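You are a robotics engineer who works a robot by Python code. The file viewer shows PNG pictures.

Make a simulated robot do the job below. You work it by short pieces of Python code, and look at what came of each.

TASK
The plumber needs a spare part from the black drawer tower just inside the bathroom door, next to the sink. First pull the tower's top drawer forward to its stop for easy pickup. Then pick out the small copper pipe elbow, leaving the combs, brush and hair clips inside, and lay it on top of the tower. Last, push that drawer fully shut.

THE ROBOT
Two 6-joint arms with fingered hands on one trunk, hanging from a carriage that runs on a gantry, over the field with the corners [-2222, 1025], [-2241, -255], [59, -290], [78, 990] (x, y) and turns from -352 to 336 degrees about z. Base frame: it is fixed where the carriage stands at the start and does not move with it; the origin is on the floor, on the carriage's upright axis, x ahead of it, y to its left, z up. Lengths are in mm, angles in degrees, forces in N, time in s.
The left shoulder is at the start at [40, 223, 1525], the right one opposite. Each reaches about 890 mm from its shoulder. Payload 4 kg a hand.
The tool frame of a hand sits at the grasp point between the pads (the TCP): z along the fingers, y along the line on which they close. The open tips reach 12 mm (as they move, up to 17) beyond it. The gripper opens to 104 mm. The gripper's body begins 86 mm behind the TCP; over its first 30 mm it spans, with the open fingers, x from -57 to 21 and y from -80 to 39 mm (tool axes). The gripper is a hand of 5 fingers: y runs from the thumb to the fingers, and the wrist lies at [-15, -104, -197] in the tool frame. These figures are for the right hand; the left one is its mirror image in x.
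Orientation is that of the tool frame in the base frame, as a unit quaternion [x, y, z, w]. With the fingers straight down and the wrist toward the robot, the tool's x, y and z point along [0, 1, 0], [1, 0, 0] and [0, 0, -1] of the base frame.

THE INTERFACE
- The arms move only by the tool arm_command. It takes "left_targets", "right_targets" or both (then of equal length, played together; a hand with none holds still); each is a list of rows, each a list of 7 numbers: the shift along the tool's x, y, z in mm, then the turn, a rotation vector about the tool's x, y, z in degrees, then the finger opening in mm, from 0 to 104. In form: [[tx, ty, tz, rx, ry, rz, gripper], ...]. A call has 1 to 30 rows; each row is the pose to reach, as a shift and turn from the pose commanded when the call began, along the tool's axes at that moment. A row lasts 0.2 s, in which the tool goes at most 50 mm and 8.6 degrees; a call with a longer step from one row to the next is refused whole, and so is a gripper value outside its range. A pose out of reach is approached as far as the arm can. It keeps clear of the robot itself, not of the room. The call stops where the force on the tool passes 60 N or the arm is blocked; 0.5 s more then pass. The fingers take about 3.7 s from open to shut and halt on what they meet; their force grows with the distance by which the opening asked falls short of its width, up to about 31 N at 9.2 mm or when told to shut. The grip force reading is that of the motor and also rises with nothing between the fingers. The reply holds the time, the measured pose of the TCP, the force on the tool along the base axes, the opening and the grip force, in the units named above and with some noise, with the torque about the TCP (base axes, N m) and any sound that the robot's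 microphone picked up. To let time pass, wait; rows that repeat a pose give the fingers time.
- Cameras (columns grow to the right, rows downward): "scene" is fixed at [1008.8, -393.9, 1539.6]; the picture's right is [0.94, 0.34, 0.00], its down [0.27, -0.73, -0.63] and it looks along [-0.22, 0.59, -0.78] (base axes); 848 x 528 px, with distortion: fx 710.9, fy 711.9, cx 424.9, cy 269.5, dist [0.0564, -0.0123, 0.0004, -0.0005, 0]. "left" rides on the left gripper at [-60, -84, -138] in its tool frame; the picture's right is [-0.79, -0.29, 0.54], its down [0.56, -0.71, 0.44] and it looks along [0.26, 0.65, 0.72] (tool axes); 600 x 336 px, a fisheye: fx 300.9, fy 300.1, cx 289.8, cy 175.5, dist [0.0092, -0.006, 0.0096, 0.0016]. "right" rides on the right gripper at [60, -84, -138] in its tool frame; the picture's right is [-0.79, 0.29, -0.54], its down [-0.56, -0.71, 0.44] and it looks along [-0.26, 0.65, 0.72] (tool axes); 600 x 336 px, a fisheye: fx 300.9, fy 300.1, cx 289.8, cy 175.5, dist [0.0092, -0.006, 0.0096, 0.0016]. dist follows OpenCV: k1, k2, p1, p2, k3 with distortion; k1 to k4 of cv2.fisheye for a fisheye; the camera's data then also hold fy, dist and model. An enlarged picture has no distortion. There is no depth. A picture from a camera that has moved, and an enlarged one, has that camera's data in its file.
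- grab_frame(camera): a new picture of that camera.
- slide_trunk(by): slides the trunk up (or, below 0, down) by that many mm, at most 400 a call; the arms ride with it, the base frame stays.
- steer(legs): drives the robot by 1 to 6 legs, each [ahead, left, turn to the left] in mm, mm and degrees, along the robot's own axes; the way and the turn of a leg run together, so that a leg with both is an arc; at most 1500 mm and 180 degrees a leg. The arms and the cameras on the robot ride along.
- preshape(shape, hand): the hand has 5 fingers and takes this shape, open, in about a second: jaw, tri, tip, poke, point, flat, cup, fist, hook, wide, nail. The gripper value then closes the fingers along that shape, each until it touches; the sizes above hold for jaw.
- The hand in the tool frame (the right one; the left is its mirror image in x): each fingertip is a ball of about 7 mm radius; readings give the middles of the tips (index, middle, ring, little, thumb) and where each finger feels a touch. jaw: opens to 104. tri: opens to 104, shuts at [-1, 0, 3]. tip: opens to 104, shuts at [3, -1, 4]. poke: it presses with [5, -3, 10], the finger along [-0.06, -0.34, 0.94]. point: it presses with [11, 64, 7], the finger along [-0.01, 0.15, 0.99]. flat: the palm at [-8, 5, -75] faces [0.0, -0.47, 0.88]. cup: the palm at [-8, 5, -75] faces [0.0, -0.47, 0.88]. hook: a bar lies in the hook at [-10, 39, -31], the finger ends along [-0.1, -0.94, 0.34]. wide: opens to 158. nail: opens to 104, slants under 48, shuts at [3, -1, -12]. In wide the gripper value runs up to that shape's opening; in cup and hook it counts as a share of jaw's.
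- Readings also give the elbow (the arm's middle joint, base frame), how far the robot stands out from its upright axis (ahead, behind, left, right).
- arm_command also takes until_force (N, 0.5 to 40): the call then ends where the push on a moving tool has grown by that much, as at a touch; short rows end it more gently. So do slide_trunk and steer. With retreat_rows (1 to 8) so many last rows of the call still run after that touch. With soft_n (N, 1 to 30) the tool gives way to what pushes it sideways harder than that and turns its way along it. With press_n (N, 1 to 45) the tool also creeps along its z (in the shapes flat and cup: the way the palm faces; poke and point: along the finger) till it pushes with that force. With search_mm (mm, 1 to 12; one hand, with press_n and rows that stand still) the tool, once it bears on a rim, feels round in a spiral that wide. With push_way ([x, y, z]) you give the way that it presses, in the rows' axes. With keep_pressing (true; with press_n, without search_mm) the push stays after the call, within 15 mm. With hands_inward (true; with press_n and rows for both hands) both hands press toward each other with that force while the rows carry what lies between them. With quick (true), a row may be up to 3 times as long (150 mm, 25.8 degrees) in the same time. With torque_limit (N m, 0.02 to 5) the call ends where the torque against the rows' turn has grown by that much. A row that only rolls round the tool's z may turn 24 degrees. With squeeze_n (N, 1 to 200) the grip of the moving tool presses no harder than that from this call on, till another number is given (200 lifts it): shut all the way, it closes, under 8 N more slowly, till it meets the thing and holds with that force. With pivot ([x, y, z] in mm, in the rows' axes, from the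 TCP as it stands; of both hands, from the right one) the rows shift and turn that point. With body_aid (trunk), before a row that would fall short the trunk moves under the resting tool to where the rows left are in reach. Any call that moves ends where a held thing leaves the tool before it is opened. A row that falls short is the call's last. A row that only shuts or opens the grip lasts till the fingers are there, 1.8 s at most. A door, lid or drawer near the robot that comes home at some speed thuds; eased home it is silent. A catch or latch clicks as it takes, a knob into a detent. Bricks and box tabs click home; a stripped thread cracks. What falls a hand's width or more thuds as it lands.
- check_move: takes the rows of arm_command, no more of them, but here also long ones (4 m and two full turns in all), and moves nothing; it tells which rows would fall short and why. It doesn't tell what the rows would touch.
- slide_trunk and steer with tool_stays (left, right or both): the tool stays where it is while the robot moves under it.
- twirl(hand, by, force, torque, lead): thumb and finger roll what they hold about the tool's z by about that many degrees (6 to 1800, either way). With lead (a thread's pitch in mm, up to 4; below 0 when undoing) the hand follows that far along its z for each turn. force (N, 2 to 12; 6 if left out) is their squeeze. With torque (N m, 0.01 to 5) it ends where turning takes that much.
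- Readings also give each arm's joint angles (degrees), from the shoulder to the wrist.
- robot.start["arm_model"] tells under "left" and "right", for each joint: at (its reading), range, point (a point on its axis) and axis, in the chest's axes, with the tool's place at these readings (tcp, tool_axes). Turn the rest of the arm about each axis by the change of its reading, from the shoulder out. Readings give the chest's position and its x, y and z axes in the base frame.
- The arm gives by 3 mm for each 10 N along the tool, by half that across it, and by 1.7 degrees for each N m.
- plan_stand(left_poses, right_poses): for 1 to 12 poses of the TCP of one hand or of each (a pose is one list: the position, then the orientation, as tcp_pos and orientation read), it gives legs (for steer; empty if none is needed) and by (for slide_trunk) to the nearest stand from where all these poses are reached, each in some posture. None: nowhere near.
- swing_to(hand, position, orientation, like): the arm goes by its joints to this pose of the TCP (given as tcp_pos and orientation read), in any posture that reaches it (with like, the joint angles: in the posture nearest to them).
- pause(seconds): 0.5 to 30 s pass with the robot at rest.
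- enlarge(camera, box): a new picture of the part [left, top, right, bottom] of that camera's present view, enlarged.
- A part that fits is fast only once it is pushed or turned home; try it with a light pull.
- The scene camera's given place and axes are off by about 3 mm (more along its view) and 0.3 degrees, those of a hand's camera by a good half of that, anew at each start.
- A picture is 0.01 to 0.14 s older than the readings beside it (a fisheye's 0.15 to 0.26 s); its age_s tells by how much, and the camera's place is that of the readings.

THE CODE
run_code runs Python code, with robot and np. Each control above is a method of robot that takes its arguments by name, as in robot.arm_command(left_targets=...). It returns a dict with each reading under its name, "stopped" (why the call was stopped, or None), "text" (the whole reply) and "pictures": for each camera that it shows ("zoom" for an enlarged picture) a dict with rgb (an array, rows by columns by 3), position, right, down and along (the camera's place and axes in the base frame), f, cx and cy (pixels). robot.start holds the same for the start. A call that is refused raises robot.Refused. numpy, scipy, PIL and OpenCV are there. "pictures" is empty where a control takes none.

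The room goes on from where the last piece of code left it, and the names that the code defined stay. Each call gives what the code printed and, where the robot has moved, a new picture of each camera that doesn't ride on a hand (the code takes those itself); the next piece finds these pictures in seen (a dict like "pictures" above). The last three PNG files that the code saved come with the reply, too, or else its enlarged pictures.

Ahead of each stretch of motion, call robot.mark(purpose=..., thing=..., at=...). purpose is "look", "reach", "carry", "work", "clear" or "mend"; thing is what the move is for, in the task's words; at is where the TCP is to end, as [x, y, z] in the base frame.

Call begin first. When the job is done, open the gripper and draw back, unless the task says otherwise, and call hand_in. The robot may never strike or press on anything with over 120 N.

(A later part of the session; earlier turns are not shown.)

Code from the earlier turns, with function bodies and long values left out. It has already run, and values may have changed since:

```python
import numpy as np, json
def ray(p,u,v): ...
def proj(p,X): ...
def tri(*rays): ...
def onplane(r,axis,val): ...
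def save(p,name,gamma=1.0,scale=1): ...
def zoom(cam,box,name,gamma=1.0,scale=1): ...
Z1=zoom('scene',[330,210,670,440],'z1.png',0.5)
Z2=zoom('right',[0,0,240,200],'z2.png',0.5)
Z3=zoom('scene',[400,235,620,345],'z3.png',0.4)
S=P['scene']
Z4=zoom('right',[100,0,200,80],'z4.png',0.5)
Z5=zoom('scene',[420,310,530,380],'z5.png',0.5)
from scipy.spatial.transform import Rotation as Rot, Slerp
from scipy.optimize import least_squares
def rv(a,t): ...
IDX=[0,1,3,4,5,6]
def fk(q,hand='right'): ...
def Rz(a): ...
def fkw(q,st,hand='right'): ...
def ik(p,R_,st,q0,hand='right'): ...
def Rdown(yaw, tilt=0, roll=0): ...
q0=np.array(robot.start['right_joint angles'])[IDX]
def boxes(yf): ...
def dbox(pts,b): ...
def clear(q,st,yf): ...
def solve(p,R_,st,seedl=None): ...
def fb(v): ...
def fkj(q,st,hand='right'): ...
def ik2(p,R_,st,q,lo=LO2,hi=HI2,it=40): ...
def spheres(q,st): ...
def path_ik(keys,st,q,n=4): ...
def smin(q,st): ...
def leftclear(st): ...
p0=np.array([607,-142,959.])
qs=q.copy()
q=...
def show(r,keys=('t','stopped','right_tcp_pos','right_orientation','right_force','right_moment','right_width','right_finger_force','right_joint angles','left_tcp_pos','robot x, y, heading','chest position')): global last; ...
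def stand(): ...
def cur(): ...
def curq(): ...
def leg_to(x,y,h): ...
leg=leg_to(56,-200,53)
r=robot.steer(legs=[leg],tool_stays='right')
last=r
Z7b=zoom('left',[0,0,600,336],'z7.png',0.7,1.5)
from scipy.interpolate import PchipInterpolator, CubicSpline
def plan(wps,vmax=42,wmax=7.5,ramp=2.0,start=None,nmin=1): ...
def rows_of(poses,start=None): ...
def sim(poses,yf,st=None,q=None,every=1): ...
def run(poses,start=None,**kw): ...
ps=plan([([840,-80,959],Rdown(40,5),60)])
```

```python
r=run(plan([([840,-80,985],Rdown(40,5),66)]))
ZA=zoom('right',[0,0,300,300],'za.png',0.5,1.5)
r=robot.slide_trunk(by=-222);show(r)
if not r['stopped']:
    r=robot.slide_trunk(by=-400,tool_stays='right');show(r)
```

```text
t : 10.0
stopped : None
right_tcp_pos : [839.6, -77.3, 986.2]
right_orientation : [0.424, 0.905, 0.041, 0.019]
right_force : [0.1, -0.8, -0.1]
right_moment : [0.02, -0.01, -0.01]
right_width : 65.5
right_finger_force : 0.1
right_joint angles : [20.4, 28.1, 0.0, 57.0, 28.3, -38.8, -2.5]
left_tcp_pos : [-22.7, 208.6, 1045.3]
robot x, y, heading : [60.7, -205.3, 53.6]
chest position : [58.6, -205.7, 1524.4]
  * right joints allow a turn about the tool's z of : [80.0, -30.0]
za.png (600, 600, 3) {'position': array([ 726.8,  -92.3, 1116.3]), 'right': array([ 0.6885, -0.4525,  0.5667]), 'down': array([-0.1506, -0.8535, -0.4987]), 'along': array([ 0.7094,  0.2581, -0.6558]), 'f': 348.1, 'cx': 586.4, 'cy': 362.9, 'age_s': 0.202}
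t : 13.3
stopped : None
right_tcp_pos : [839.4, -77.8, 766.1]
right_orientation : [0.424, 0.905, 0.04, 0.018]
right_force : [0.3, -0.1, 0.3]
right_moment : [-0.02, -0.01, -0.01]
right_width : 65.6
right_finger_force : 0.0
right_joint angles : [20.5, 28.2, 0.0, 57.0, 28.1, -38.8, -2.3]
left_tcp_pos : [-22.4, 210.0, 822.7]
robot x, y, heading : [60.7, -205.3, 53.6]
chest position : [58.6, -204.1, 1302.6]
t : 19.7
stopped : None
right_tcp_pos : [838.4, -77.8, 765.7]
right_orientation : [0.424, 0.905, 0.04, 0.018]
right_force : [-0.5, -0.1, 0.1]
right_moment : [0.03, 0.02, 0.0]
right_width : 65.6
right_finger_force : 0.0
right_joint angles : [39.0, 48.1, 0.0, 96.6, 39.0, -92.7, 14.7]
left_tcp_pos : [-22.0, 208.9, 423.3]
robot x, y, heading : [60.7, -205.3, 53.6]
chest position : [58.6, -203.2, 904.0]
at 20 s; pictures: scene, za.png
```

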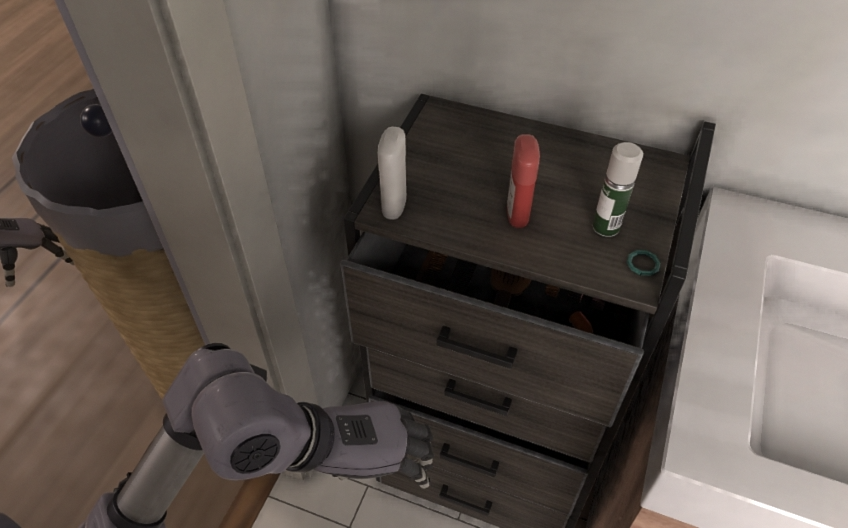

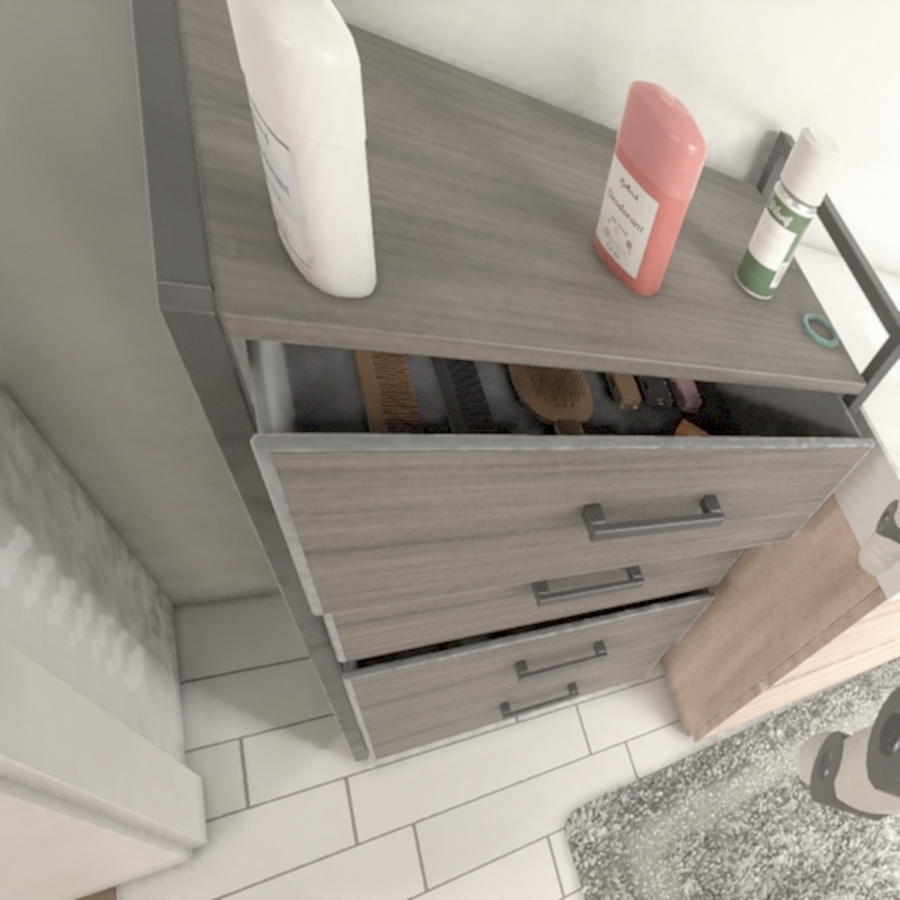

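```python
def zoom_at(cam,X,half,name,gamma=0.5,scale=1):
    p=robot.grab_frame(camera=cam)['pictures'][cam];u,v=proj(p,X)[0];H,W=p['rgb'].shape[:2]
    box=[int(max(0,u-half)),int(max(0,v-half)),int(min(W,u+half)),int(min(H,v+half))];print('px',round(u),round(v),box)
    return zoom(cam,box,name,gamma,scale)
ZB=zoom_at('right',[898,105,760],70,'zb.png',0.5,1.5)
ps=plan([([890,55,763],Rdown(79,68),34)])
sim(ps,122,every=2)
print(robot.check_move(right_targets=rows_of(ps))['text'])
```

```text
px 241 40 [170, 0, 310, 109]
zb.png (600, 600, 3) {'position': array([724.2, -92.1, 894.3]), 'right': array([ 0.6879, -0.4537,  0.5666]), 'down': array([-0.1531, -0.8538, -0.4977]), 'along': array([ 0.7095,  0.2556, -0.6566]), 'f': 1083.1, 'cx': 517.6, 'cy': 802.3, 'age_s': 0.19}
0 [840. -73. 766.] [ 37.  50.  97.  42. -89.  16.] 0 (182, 'dF', 'palm') -86
2 [850. -49. 765.] [ 29.  55.  99.  50. -69.  15.] 0 (171, 'dF', 'palm') -82
4 [859. -24. 765.] [ 24.  58.  97.  58. -50.   9.] 0 (159, 'dF', 'palm') -83
6 [869.   1. 764.] [ 24.  56.  91.  73. -36.  -9.] 0 (145, 'dF', 'palm') -73
8 [879.  26. 764.] [ 29.  53.  80. 104. -33. -45.] 0 (129, 'dF', 'palm') -59
10 [888.  50. 763.] [ 40.  48.  59. 129. -46. -79.] 0 (111, 'dF', 'palm') -78
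11 [890.  55. 763.] [ 43.  46.  52. 131. -51. -84.] 0 (107, 'dF', 'palm') -70
every row is in reach
right fingertips at the last pose, as now bent (base frame): [[885.0, 76.0, 798.0], [904.0, 72.0, 798.0], [922.0, 65.0, 799.0], [941.0, 50.0, 804.0], [888.0, 43.0, 723.0]]
at 20 s; pictures: scene, zb.png
```

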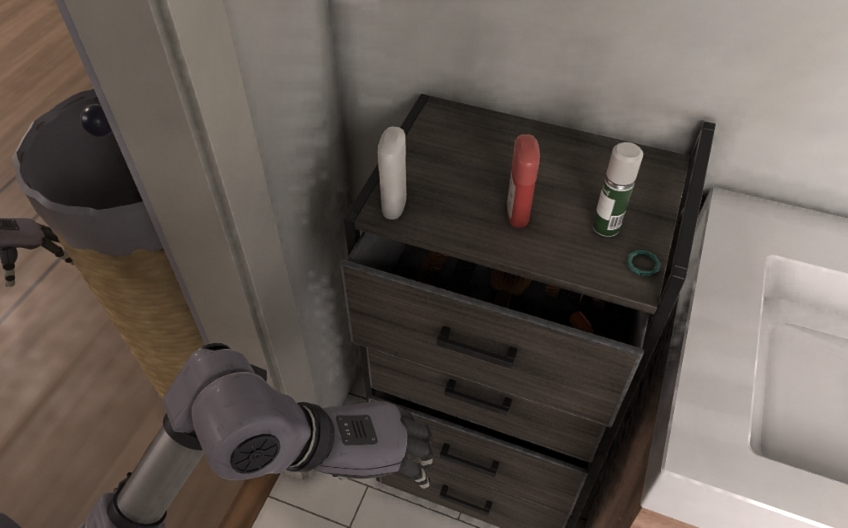

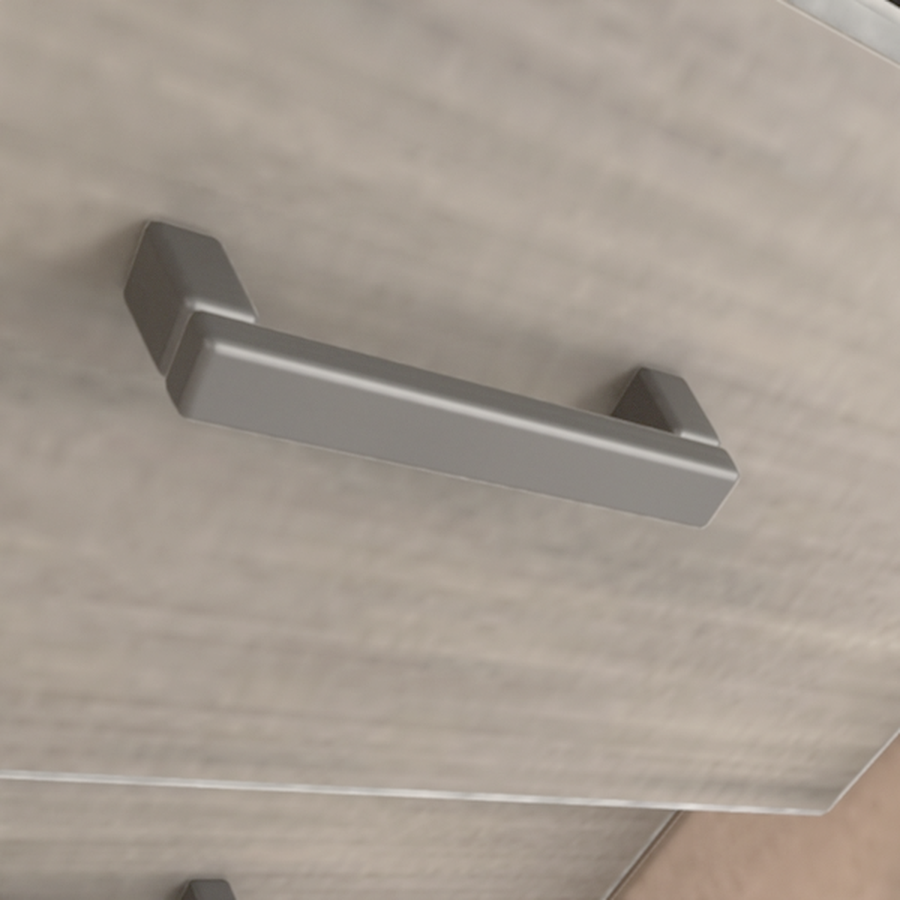

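```python
H={'FBL':[(ZB,185/1.5,416/1.5),(Z4,308,438),(ZA,593/1.5,541/1.5),(Z5,135,266)],
'FTR':[(ZB,738/1.5,476/1.5),(Z4,477,313),(ZA,724/1.5,516/1.5),(Z5,699,403)],
'postL':[(ZB,151/1.5,221/1.5),(Z4,247,367),(ZA,585/1.5,505/1.5),(Z5,182,119)]}
for k,v in H.items(): print(k,tri(*[ray(*a) for a in v[:3]]),tri(*[ray(*a) for a in v]))
r=run(ps)
print(r['right_fingertips'])
ZC=zoom_at('right',[898,100,760],110,'zc.png',0.5,1.5)
ZD=zoom_at('scene',[898,80,760],70,'zd.png',0.5,1.5)
```

```text
FBL (array([851.9, 103.2, 749. ]), [2.6, 1.0, 1.6]) (array([848.5,  98.6, 752.6]), [2.3, 2.3, 3.9, 4.7])
FTR (array([955.5, 103.5, 760. ]), [1.4, 1.3, 0.4]) (array([949.4,  98.3, 764.2]), [1.9, 2.2, 3.7, 4.8])
postL (array([850.8, 126.6, 761.8]), [2.3, 0.7, 1.6]) (array([848.1, 122.5, 764.4]), [2.0, 2.1, 3.4, 4.2])
t : 22.6
stopped : None
right_tcp_pos : [889.7, 55.0, 763.8]
right_orientation : [0.08, 0.825, 0.557, 0.054]
right_force : [0.3, 1.0, -0.5]
right_moment : [-0.02, 0.01, 0.01]
right_width : 35.6
right_finger_force : 0.0
right_joint angles : [43.7, 46.0, 0.0, 52.1, 130.8, -50.9, -84.5]
left_tcp_pos : [-22.0, 208.8, 423.0]
robot x, y, heading : [60.7, -205.3, 53.6]
chest position : [58.5, -203.3, 904.0]
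  * right joints allow a turn about the tool's z of : [20.0, -10.0]
[[7.3, 24.6, 4.2], [-9.9, 23.9, 4.4], [-28.1, 25.0, 0.0], [-47.1, 24.5, -12.0], [0.2, -25.1, 2.8]]
px 260 237 [149, 126, 369, 336]
zc.png (600, 600, 3) {'position': array([799.2, -89.5, 736.1]), 'right': array([ 0.7002, -0.5369,  0.4704]), 'down': array([ 0.5744,  0.0324, -0.8179]), 'along': array([0.424 , 0.843 , 0.3311]), 'f': 696.6, 'cx': 391.9, 'cy': 138.3, 'age_s': 0.188}
px 470 362 [400, 291, 540, 431]
zd.png (527, 848, 3) {'position': array([1008.8, -393.9, 1539.6]), 'right': array([0.9395, 0.3425, 0.    ]), 'down': array([ 0.2655, -0.7284, -0.6316]), 'along': array([-0.2163,  0.5934, -0.7753]), 'f': 2688.3, 'cx': 253.6, 'cy': -81.0, 'age_s': 0.104}
at 23 s; pictures: scene, zc.png, zd.png
```

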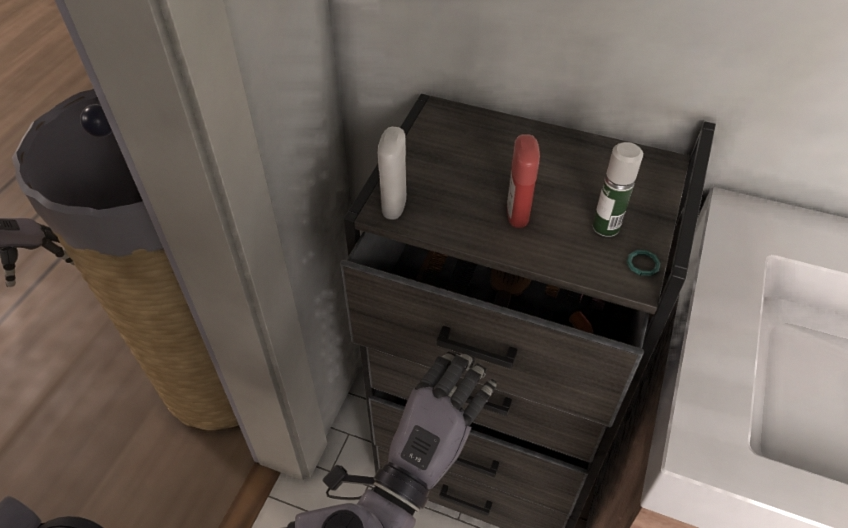

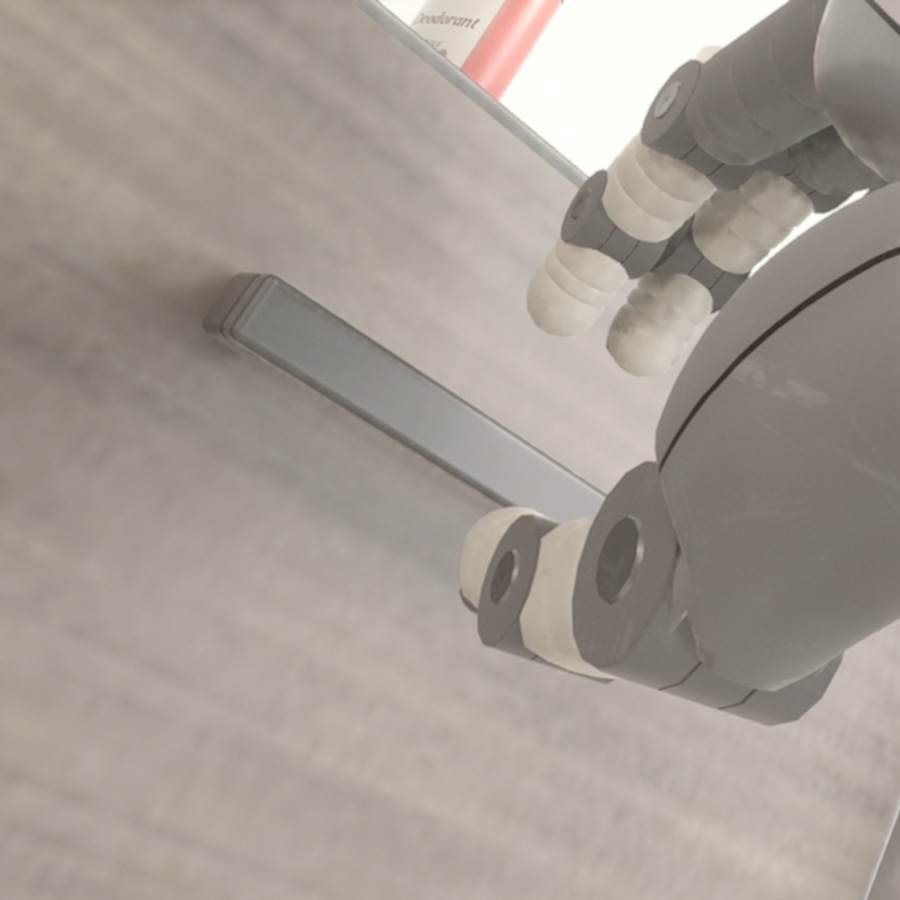

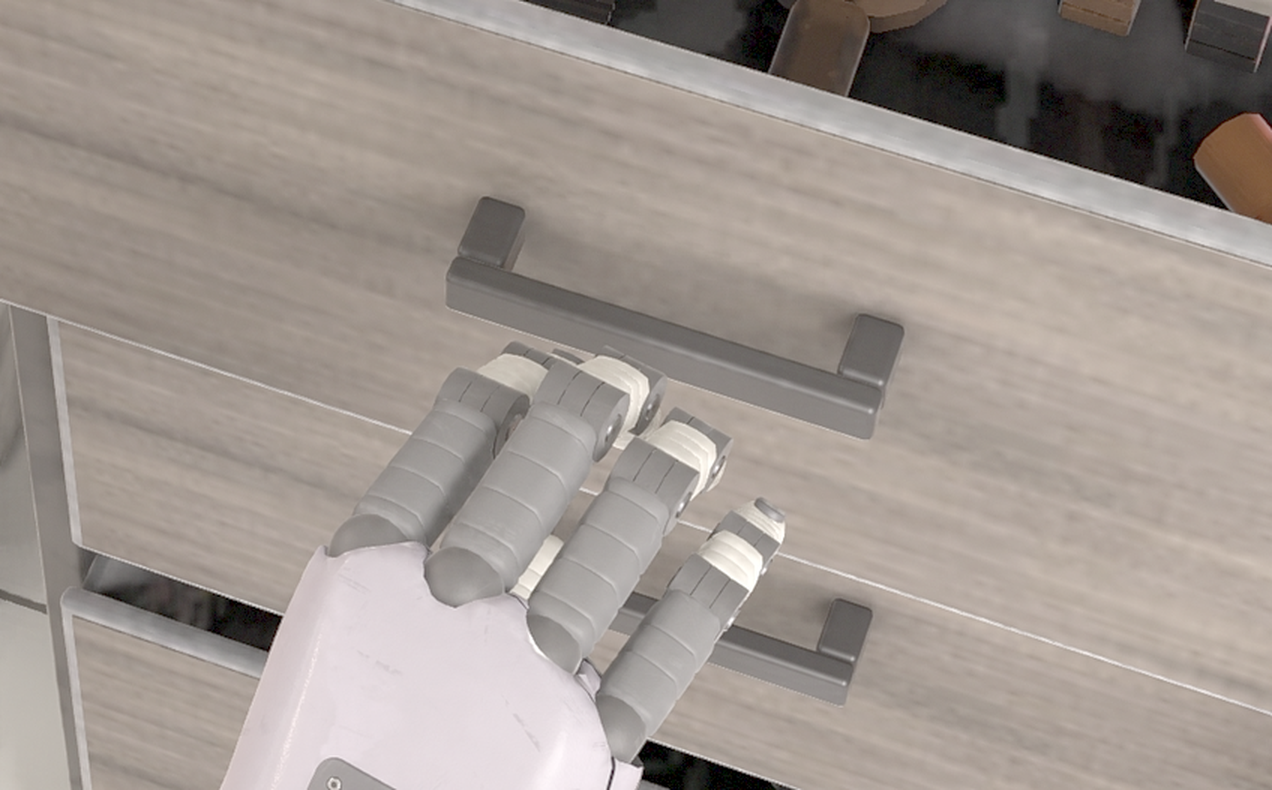

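```python
CAL={'scene':np.zeros(6),'right':np.zeros(6)}
def which(p): return 'scene' if abs(p['position'][2]-1539.6)<1 else 'right'
def corr(p,c=None):
    c=CAL[which(p)] if c is None else c
    A=np.array([p['right'],p['down'],p['along']]).T;B=A@Rot.from_rotvec(np.radians(c[:3])).as_matrix()
    q=dict(p);q['right'],q['down'],q['along']=B.T;q['position']=np.array(p['position'])+A@c[3:];return q
OBS={k:list(v) for k,v in H.items()}
OBS['FBL'].append((ZC,232/1.5,336/1.5))
OBS['FTL']=[(ZC,273/1.5,276/1.5),(ZB,211/1.5,345/1.5),(Z4,312,413),(Z5,138,227)]
OBS['drTR']=[(Z1,752,326),(Z2,556,169),(ZA,874/1.5,443/1.5)]
OBS['topFL']=[(Z1,92,29),(Z2,160,183),(ZA,220/1.5,315/1.5)]
OBS['topFR']=[(Z1,783,224),(Z2,527,114),(ZA,865/1.5,383/1.5)]
OBS['ring']=[(Z1,753,120),(Z2,468,69),(ZA,820/1.5,330/1.5)]
OBS['drBL']=[(Z1,85,303),(Z2,303,426),(ZA,314/1.5,615/1.5)]
OBS['drTL']=[(Z1,60,123),(Z2,268,279),(ZA,252/1.5,446/1.5)]
OBS['h2FBL']=[(Z1,297,424),(Z2,389,394),(ZA,538/1.5,605/1.5)]
p,R_=cur();ft=np.array(last['right_fingertips'])
KNOWN=[(p+R_@ft[0],ZC,562/1.5,300/1.5),(p+R_@ft[1],ZC,643/1.5,342/1.5)]
print(proj(ZC,[p+R_@f for f in ft])*1.5)
def BA():
    names=list(OBS);X0=np.array([tri(*[ray(*a) for a in OBS[k]])[0] for k in names])
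    def f(v):
        c={'scene':v[:6],'right':v[6:12]};X=v[12:].reshape(-1,3)
        o=[v[:6]/np.array([.3,.3,.3,3,3,5]),v[6:12]/np.array([.18,.18,.18,1.8,1.8,2.5])]
        def res(Xk,pp,u,w):
            oo,d=ray(corr(pp,c[which(pp)]),u,w);return np.cross(Xk-oo,d)/(0.5+np.linalg.norm(Xk-oo)*0.0015)
        for k,Xk in zip(names,X):
            for a in OBS[k]: o.append(res(Xk,*a))
        for a in KNOWN: o.append(res(*a))
        return np.concatenate(o)
    s=least_squares(f,np.r_[np.zeros(12),X0.ravel()],diff_step=None)
    CAL['scene'],CAL['right']=s.x[:6],s.x[6:12];print({k:v.round(2) for k,v in CAL.items()},'rms',np.sqrt(np.mean(s.fun**2)).round(2))
    return dict(zip(names,s.x[12:].reshape(-1,3).round(1)))
PT=BA()
for k,v in PT.items():print(k,v)
```

```text
[[576.11014235 288.28487096]
 [649.21667339 342.34639697]
 [741.13867124 381.20209884]
 [862.80150635 416.56031448]
 [519.64187657 563.39727902]]
{'scene': array([ 0.25,  0.26,  0.12,  1.08, -1.02, -3.47]), 'right': array([-0.12, -0.37, -0.08,  2.99, -0.77,  0.47])} rms 0.59
FBL [849.8 101.9 750.6]
FTR [953.4 102.  761.3]
postL [850.6 126.3 762.2]
FTL [848.8 101.5 763.1]
drTR [1099.3  126.7  826.7]
topFL [705.2 184.  852.6]
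topFR [1101.2  179.3  852.2]
ring [1075.2  240.7  856.2]
drBL [706.6 129.4 648.2]
drTL [706.3 130.  829.6]
h2FBL [851.8 149.  542. ]
at 23 s; pictures: none, as the robot has not moved
```

```python
robot.mark(purpose='reach',thing="the tower's top drawer handle",at=[898,105,756.5])
RG=Rdown(80,68)
ps=plan([([898,105,756.5],RG,24)],vmax=16)
ps+= [(ps[-1][0],RG,0)]*2
sim(ps,122,every=3)
r=run(ps);print(r['right_fingertips'])
ZE=zoom_at('right',[898,105,757],80,'ze.png',0.5,1.3)
ZF=zoom_at('scene',[898,105,757],60,'zf.png',0.5,1)
```

```text
0 [891.  61. 763.] [ 44.  46.  51. 130. -51. -85.] 0 (102, 'dF', 'palm') -67
3 [897.  99. 757.] [ 56.  40.  36. 124. -57. -90.] 0 (63, 'dF', 'palm') -35
6 [898. 105. 756.] [ 59.  39.  32. 123. -58. -92.] 0 (57, 'dF', 'palm') -26
t : 25.3
stopped : None
right_tcp_pos : [897.3, 106.9, 753.7]
right_orientation : [0.072, 0.826, 0.557, 0.051]
right_force : [0.4, 2.3, 0.1]
right_moment : [-0.07, -0.11, -0.11]
right_width : 5.8
right_finger_force : 30.7
right_joint angles : [59.9, 38.3, 0.0, 29.5, 122.8, -59.1, -93.7]
left_tcp_pos : [-22.2, 209.3, 423.1]
robot x, y, heading : [60.7, -205.3, 53.6]
chest position : [58.4, -202.9, 904.0]
  * left_mean force : [0.24, -0.01, -0.15]
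  * right_mean force : [0.15, 2.53, 0.02]
  * right_touch : [[5.9, 8.4, -5.2], [-11.3, 10.3, -3.1], [-27.2, 11.0, 0.2], [-40.5, 8.3, -5.0], [-1.3, -4.6, -2.3]]
  * right joints allow a turn about the tool's z of : [20.0, 0.0]
[[6.9, 8.1, 3.0], [-9.8, 8.4, 3.0], [-27.2, 15.6, 0.4], [-44.2, 6.1, -11.8], [-0.6, -7.3, 1.6]]
px 289 231 [208, 151, 368, 311]
ze.png (600, 600, 3) {'position': array([810.6, -40.3, 727.3]), 'right': array([ 0.7061, -0.5263,  0.4736]), 'down': array([ 0.5766,  0.039 , -0.8162]), 'along': array([0.4111, 0.8494, 0.331 ]), 'f': 1025.9, 'cx': 306.9, 'cy': 87.8, 'age_s': 0.183}
px 476 348 [416, 287, 536, 407]
zf.png (527, 848, 3) {'position': array([1008.8, -393.9, 1539.6]), 'right': array([0.9395, 0.3425, 0.    ]), 'down': array([ 0.2655, -0.7284, -0.6316]), 'along': array([-0.2163,  0.5934, -0.7753]), 'f': 3132.9, 'cx': 198.8, 'cy': -77.1, 'age_s': 0.098}
at 25 s; pictures: scene, ze.png, zf.png
```

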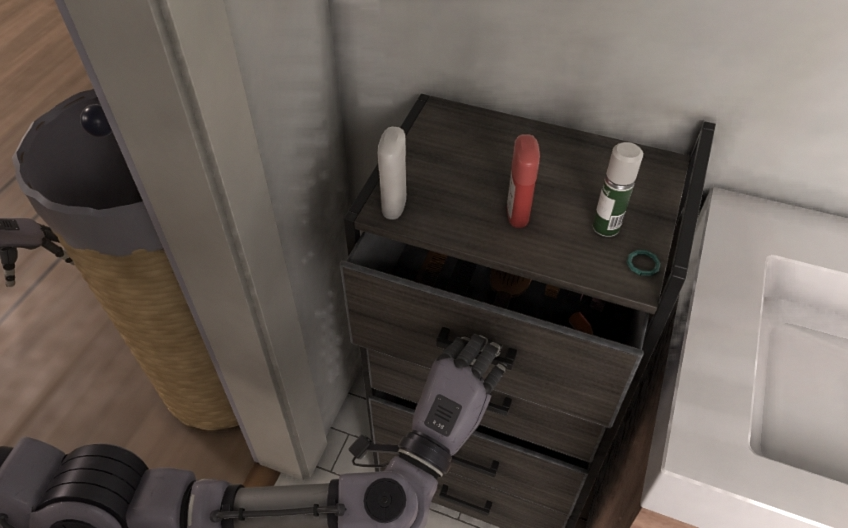

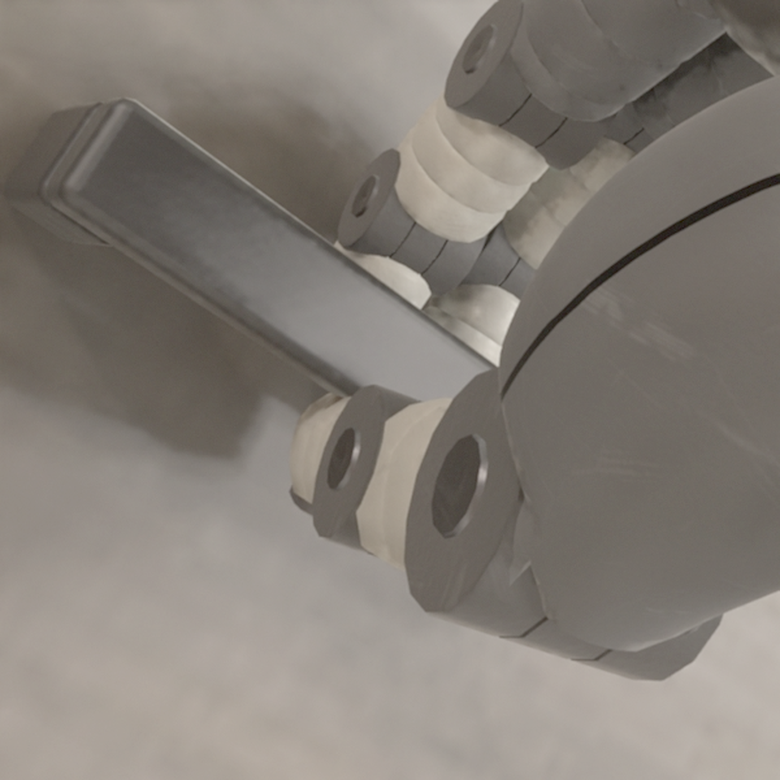

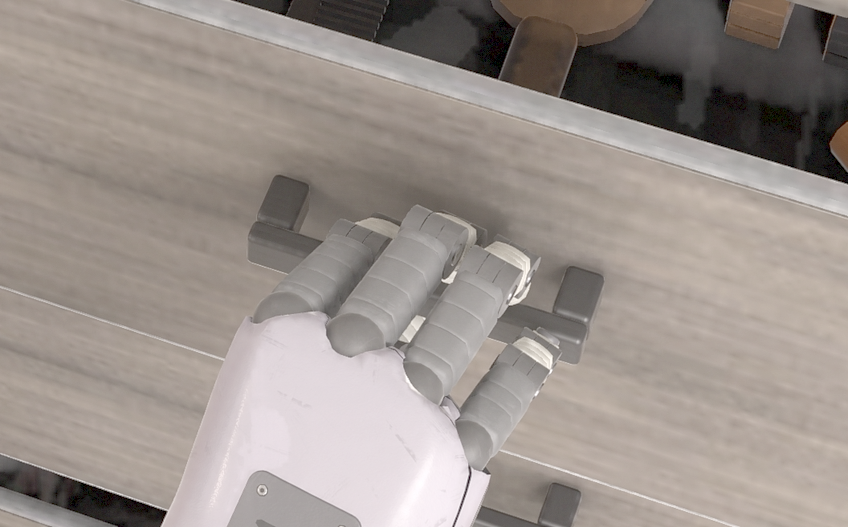

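```python
pg,Rg=cur();DIR=np.array([-0.014,-1,0]);DIR/=np.linalg.norm(DIR)
ps=[(pg+DIR*d,Rg,0) for d in np.linspace(0,190,31)[1:]]
sim(ps,-65,every=10)
cm=robot.check_move(right_targets=rows_of(ps))['text'];print(cm)
if 'every row is in reach' in cm:
    robot.mark(purpose='work',thing="the tower's top drawer",at=ps[-1][0].round().tolist())
    r=run(ps,until_force=10)
    print('moved',cur()[0]-pg)
    ZG=zoom('scene',[300,200,680,528],'zg.png',0.5,1.5)
```

```text
0 [897. 101. 754.] [ 57.  39.  34. 124. -58. -92.] 0 (-33, 'dF', 'wrist') -31
10 [896.  37. 754.] [ 45.  47.  46. 133. -56. -88.] 0 (-31, 'dF', 'palm') -59
20 [895. -26. 754.] [ 36.  55.  50. 144. -57. -89.] 0 (1, 'dF', 'palm') -66
29 [895. -83. 754.] [ 29.  62.  50. 154. -61. -91.] 0 (58, 'dF', 'palm') -62
every row is in reach
right fingertips at the last pose, as now bent (base frame): [[892.0, -78.0, 761.0], [908.0, -80.0, 762.0], [925.0, -83.0, 769.0], [939.0, -101.0, 765.0], [898.0, -86.0, 747.0]]
t : 33.0
stopped : stopped in row 29 (right hand): the force on the tool changed by as much as was asked; the commanded pose now lies on the row's line, as far along as the tool got
right_tcp_pos : [896.4, -57.7, 753.3]
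right_orientation : [0.068, 0.826, 0.557, 0.049]
right_force : [1.4, 6.4, 0.1]
right_moment : [-0.07, 0.0, 0.0]
right_width : 3.5
right_finger_force : 31.0
right_joint angles : [33.8, 58.4, 0.0, 49.1, 148.4, -60.3, -89.8]
left_tcp_pos : [-23.3, 211.0, 422.0]
robot x, y, heading : [60.7, -205.4, 53.6]
chest position : [58.2, -203.2, 904.4]
  * right_touch : [[5.6, 8.7, -5.1], [-10.9, 9.5, -3.1], [-26.3, 10.5, 0.3], None, [0.5, -4.9, -1.9]]
  * right joints allow a turn about the tool's z of : [40.0, -20.0]
  * stopped in row 29 (right hand) : the force on the tool changed by as much as was asked; the commanded pose now lies on the row's line, as far along as the tool got
moved [  -0.9 -164.6   -0.4]
zg.png (527, 848, 3) {'position': array([1008.8, -393.9, 1539.6]), 'right': array([0.9395, 0.3425, 0.    ]), 'down': array([ 0.2655, -0.7284, -0.6316]), 'along': array([-0.2163,  0.5934, -0.7753]), 'f': 1150.7, 'cx': 319.7, 'cy': 112.1, 'age_s': 0.097}
at 33 s; pictures: scene, zg.png
```

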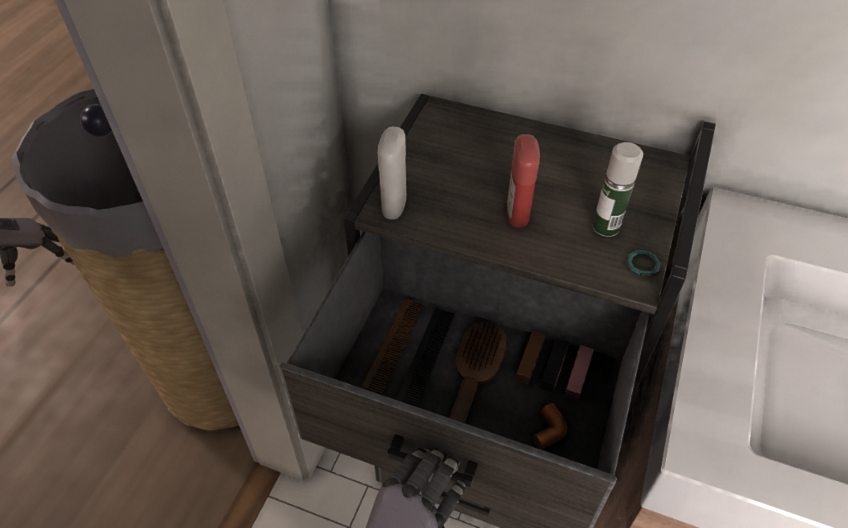

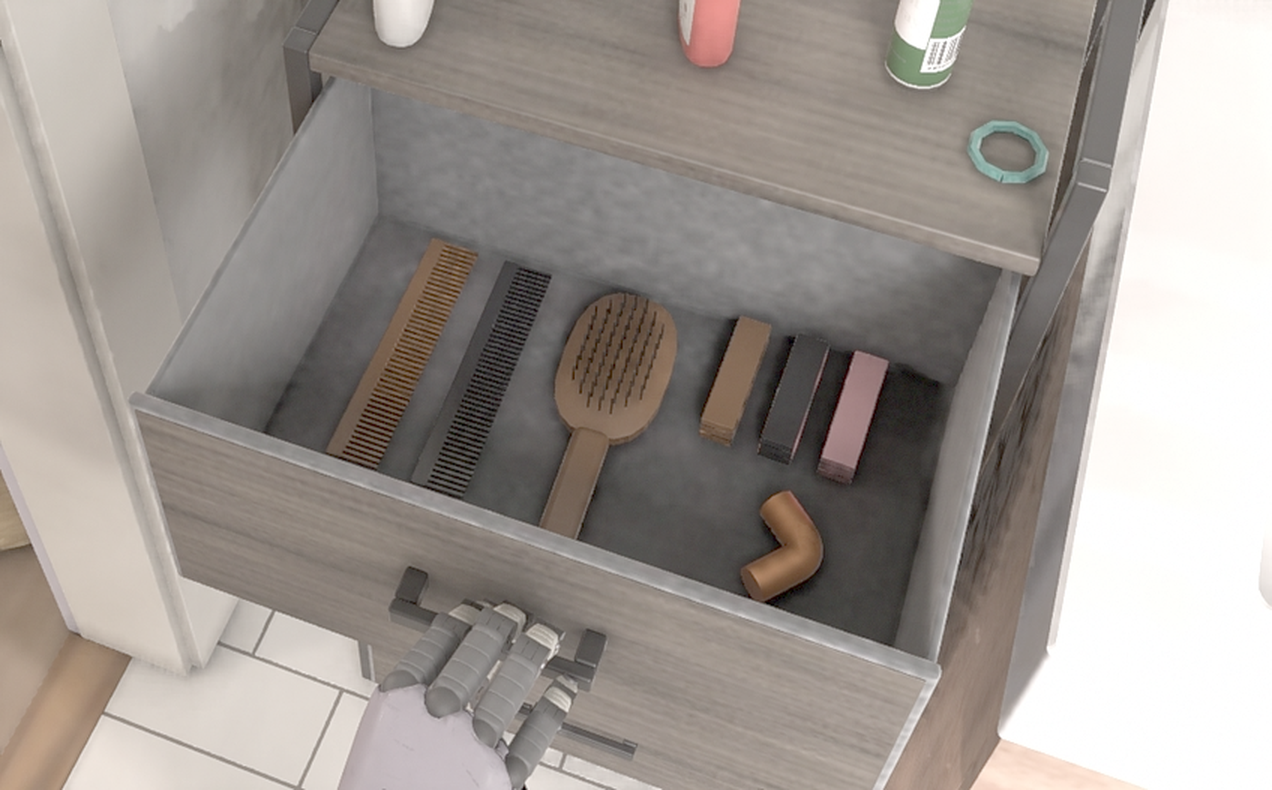

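```python
ZH=zoom_at('scene',[1020,95,660],45,'zh.png',0.5,1.5)
G=corr(ZG)
g=lambda u,v:ray(G,u/1.5,v/1.5)
print('front TL',onplane(g(131,403),2,828),'TR',onplane(g(939,677),2,828))
print('left wall top',onplane(g(146,392),0,711),onplane(g(330,78),0,714))
print('right wall top',onplane(g(932,658),2,826),onplane(g(1015,275),2,826))
for z in (645,650,655):print('floor corners',onplane(g(380,215),2,z),onplane(g(947,385),2,z),onplane(g(893,640),2,z))
# elbow end, two scene views (drawer shifted) + hand views
sh=np.array([-1.5,-162.5,0])
def shifted(r): return r[0]+sh,r[1]
print('pink clip front top R',tri(g(853,466),shifted(ray(corr(Z4),145,96))))
print('pink clip front bottom R',tri(g(850,483),shifted(ray(corr(Z4),144,136)),shifted(ray(corr(Z3),781,343))))
print('elbow end top',tri(shifted(ray(corr(Z3),675,352)),shifted(ray(corr(Z4),149,160)),shifted(ray(corr(ZA),683/1.5,419/1.5))))
for k,a in {'end1':(776,503),'corner':(805,550),'end2':(756,583)}.items(): print(k,onplane(g(*a),2,661))
print('handle now',onplane(g(390,622),2,750.6))
```

```text
px 556 419 [510, 373, 600, 463]
zh.png (527, 848, 3) {'position': array([1008.8, -393.9, 1539.6]), 'right': array([0.9395, 0.3425, 0.    ]), 'down': array([ 0.2655, -0.7284, -0.6316]), 'along': array([-0.2163,  0.5934, -0.7753]), 'f': 4191.7, 'cx': -339.9, 'cy': -606.7, 'age_s': 0.097}
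front TL [704.6 -36.2 828. ] TR [1095.8  -41.5  828. ]
left wall top [711.  -31.2 833.8] [714.  188.1 832.5]
right wall top [1091.6  -32.9  826. ] [1094.3  186.9  826. ]
floor corners [714.4 240.6 645. ] [1089.   236.2  645. ] [1090.1   61.6  645. ]
floor corners [716.  237.1 650. ] [1088.6  232.7  650. ] [1089.6   59.   650. ]
floor corners [717.7 233.5 655. ] [1088.1  229.2  655. ] [1089.2   56.5  655. ]
pink clip front top R (array([1045.4,  149. ,  668.5]), [2.0, 2.0])
pink clip front bottom R (array([1048. ,  151.5,  646.5]), [2.5, 1.4, 1.5])
elbow end top (array([1010.4,  119.4,  670.1]), [3.0, 2.0, 2.4])
end1 [1009.7  112.8  661. ]
corner [1031.9   89.6  661. ]
end2 [1010.9   60.8  661. ]
handle now [847.6 -66.3 750.6]
at 33 s; pictures: zh.png
```

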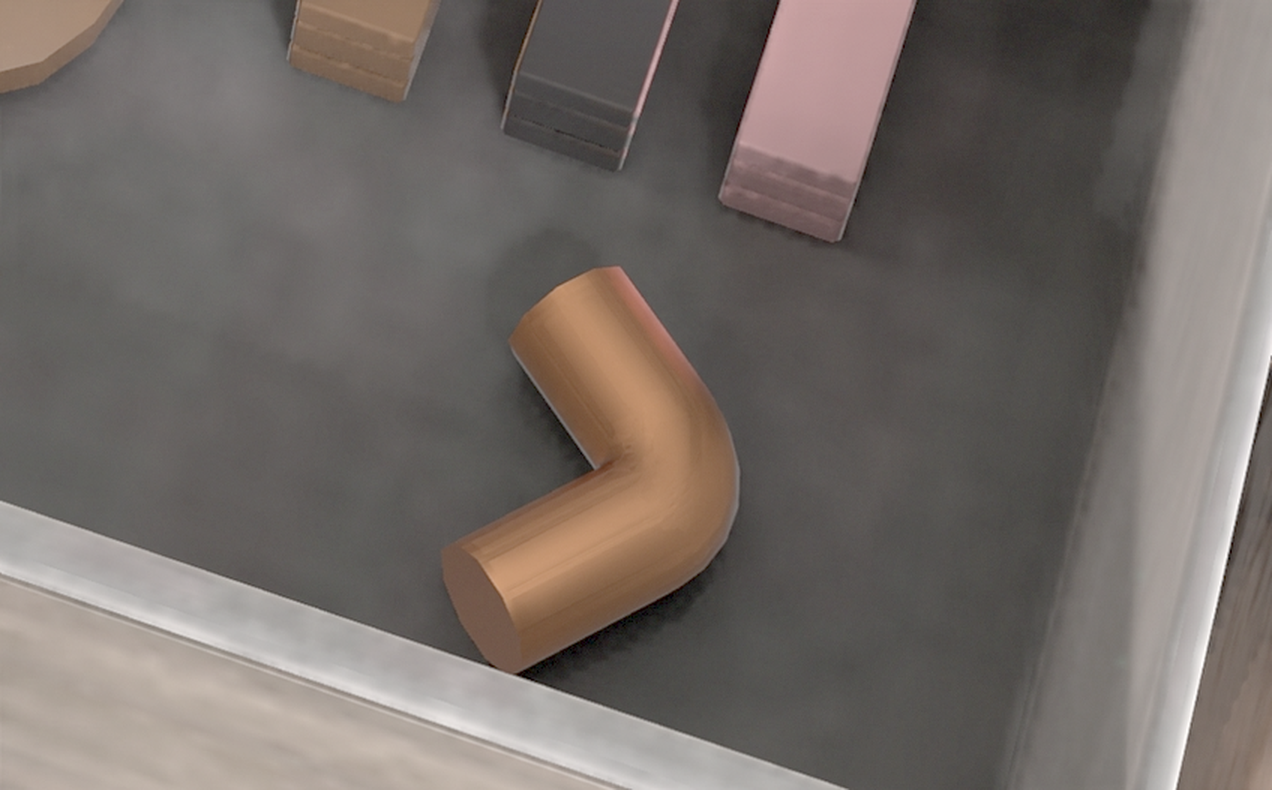

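```python
Hc=corr(ZH)
for k,a in {'e1a':(511,342),'e1b':(621,268),'inner':(596,468),'outer':(737,505),'e2c':(483,610),'outer1':(705,385),'outer2':(690,582)}.items(): print(k,onplane(ray(Hc,a[0]/1.5,a[1]/1.5),2,660))
Sc=corr(S)
for q,st in [([39,48.1,96.6,39,-92.7,14.7],[58.6,-203.2,904,53.6]),([59.9,38.3,29.5,122.8,-59.1,-93.7],[58.4,-202.9,904,53.6])]:
    p,R_,J,ax=fkj(np.array(q),st);W=J[3]+ax[3]*((J[4]-J[3])@ax[3])
    for n,X in [('elbow',J[2]),('J5',J[3]),('mid',(J[3]+W)/2),('W',W),('J6',J[4]),('J7',J[5]),('tcp',p)]:
        print(n,X.round(0),proj(Sc,X)[0].round(0),'mm/px',round((X-Sc['position'])@Sc['along']/711,2))
ZI=zoom('scene',[0,300,500,528],'zi.png',0.6,1.5)
```

```text
e1a [1002.3  104.7  660. ]
e1b [1015.5  123.3  660. ]
inner [1019.9   88.1  660. ]
outer [1041.7   89.4  660. ]
e2c [1009.3   59.2  660. ]
outer1 [1032.5  107.7  660. ]
outer2 [1037.8   74.3  660. ]
elbow [ 568. -320.  744.] [ 46. 594.] mm/px 1.06
J5 [ 631. -258.  799.] [118. 538.] mm/px 1.04
mid [ 668. -192.  871.] [168. 461.] mm/px 1.0
W [ 706. -125.  943.] [221. 379.] mm/px 0.97
J6 [ 754. -164.  953.] [244. 424.] mm/px 0.91
J7 [ 783. -140.  913.] [290. 431.] mm/px 0.97
tcp [838. -74. 766.] [377. 455.] mm/px 1.17
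elbow [ 581. -229.  795.] [ 96. 498.] mm/px 1.08
J5 [ 679. -202.  774.] [195. 511.] mm/px 1.1
mid [ 776. -165.  783.] [291. 505.] mm/px 1.09
W [ 874. -128.  792.] [388. 500.] mm/px 1.08
J6 [ 873. -111.  732.] [395. 507.] mm/px 1.16
J7 [882. -59. 746.] [418. 463.] mm/px 1.19
tcp [897. 110. 754.] [472. 349.] mm/px 1.32
zi.png (527, 848, 3) {'position': array([1008.8, -393.9, 1539.6]), 'right': array([0.9395, 0.3425, 0.    ]), 'down': array([ 0.2655, -0.7284, -0.6316]), 'along': array([-0.2163,  0.5934, -0.7753]), 'f': 1225.1, 'cx': 718.5, 'cy': 62.9, 'age_s': 0.097}
at 33 s; pictures: zi.png
```

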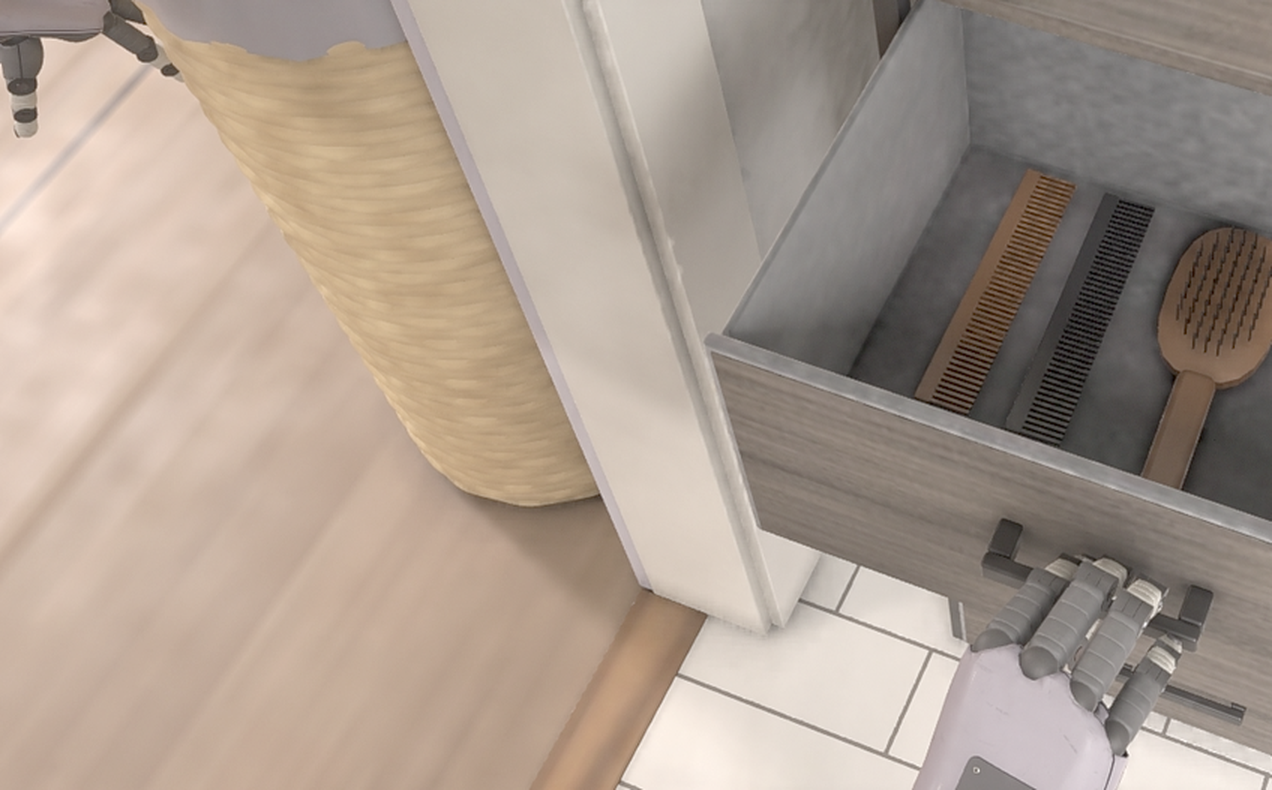

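```python
pC=np.array([889.7,55.0,763.8]);RC=Rot.from_quat([0.08,0.825,0.557,0.054]).as_matrix()
def totool(X): return (RC.T@(X-pC)).round(0)
def on_toolx(r,x):
    o=RC.T@(r[0]-pC);d=RC.T@r[1];return (o+d*(x-o[0])/d[0]).round(0)
for k,a,x in [('idx PIP side',(668,100),21),('idx DIP side',(581,208),17),('thumb IP side',(505,575),9),('thumb MP side',(618,560),12)]:
    print(k,on_toolx(ray(corr(ZC),a[0]/1.5,a[1]/1.5),x))
print('idx PIP',totool(tri(ray(corr(ZC),690/1.5,115/1.5),ray(corr(ZD),485/1.5,405/1.5))[0]))
# start pose: MCP knuckles seen from scene and from left camera
pS=np.array([607.4,-141.9,959.1]);RS=Rdown(0)
for k,a,x in [('idx MCP',(250,605),14),('mid MCP',(222,648),-9),('ring MCP',(185,690),-30),('little MCP',(125,715),-48)]:
    r=ray(Sc,a[0]/2,a[1]/2);o=RS.T@(r[0]-pS);d=RS.T@r[1]
    print(k,[(o+d*(y-o[1])/d[1]).round(0) for y in (15,25,35)])
for k,a in [('mid MCP',(465,575))]:
    r=ray(corr(ZD),a[0]/1.5,a[1]/1.5);o=RC.T@(r[0]-pC);d=RC.T@r[1];print(k,[(o+d*(y-o[1])/d[1]).round(0) for y in (15,25,35)])
```

```text
idx PIP side [ 21.  27. -43.]
idx DIP side [ 17.  26. -14.]
thumb IP side [  9. -35. -19.]
thumb MP side [ 12. -41. -52.]
idx PIP [ 10.  40. -32.]
idx MCP [array([ 24.,  15., -60.]), array([ 17.,  25., -73.]), array([  9.,  35., -87.])]
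mid MCP [array([  1.,  15., -56.]), array([ -6.,  25., -70.]), array([-12.,  35., -84.])]
ring MCP [array([-24.,  15., -58.]), array([-30.,  25., -72.]), array([-36.,  35., -86.])]
little MCP [array([-51.,  15., -79.]), array([-56.,  25., -92.]), array([ -62.,   35., -105.])]
mid MCP [array([ -4.,  15., -54.]), array([ -8.,  25., -66.]), array([-11.,  35., -77.])]
at 33 s; pictures: none, as the robot has not moved
```

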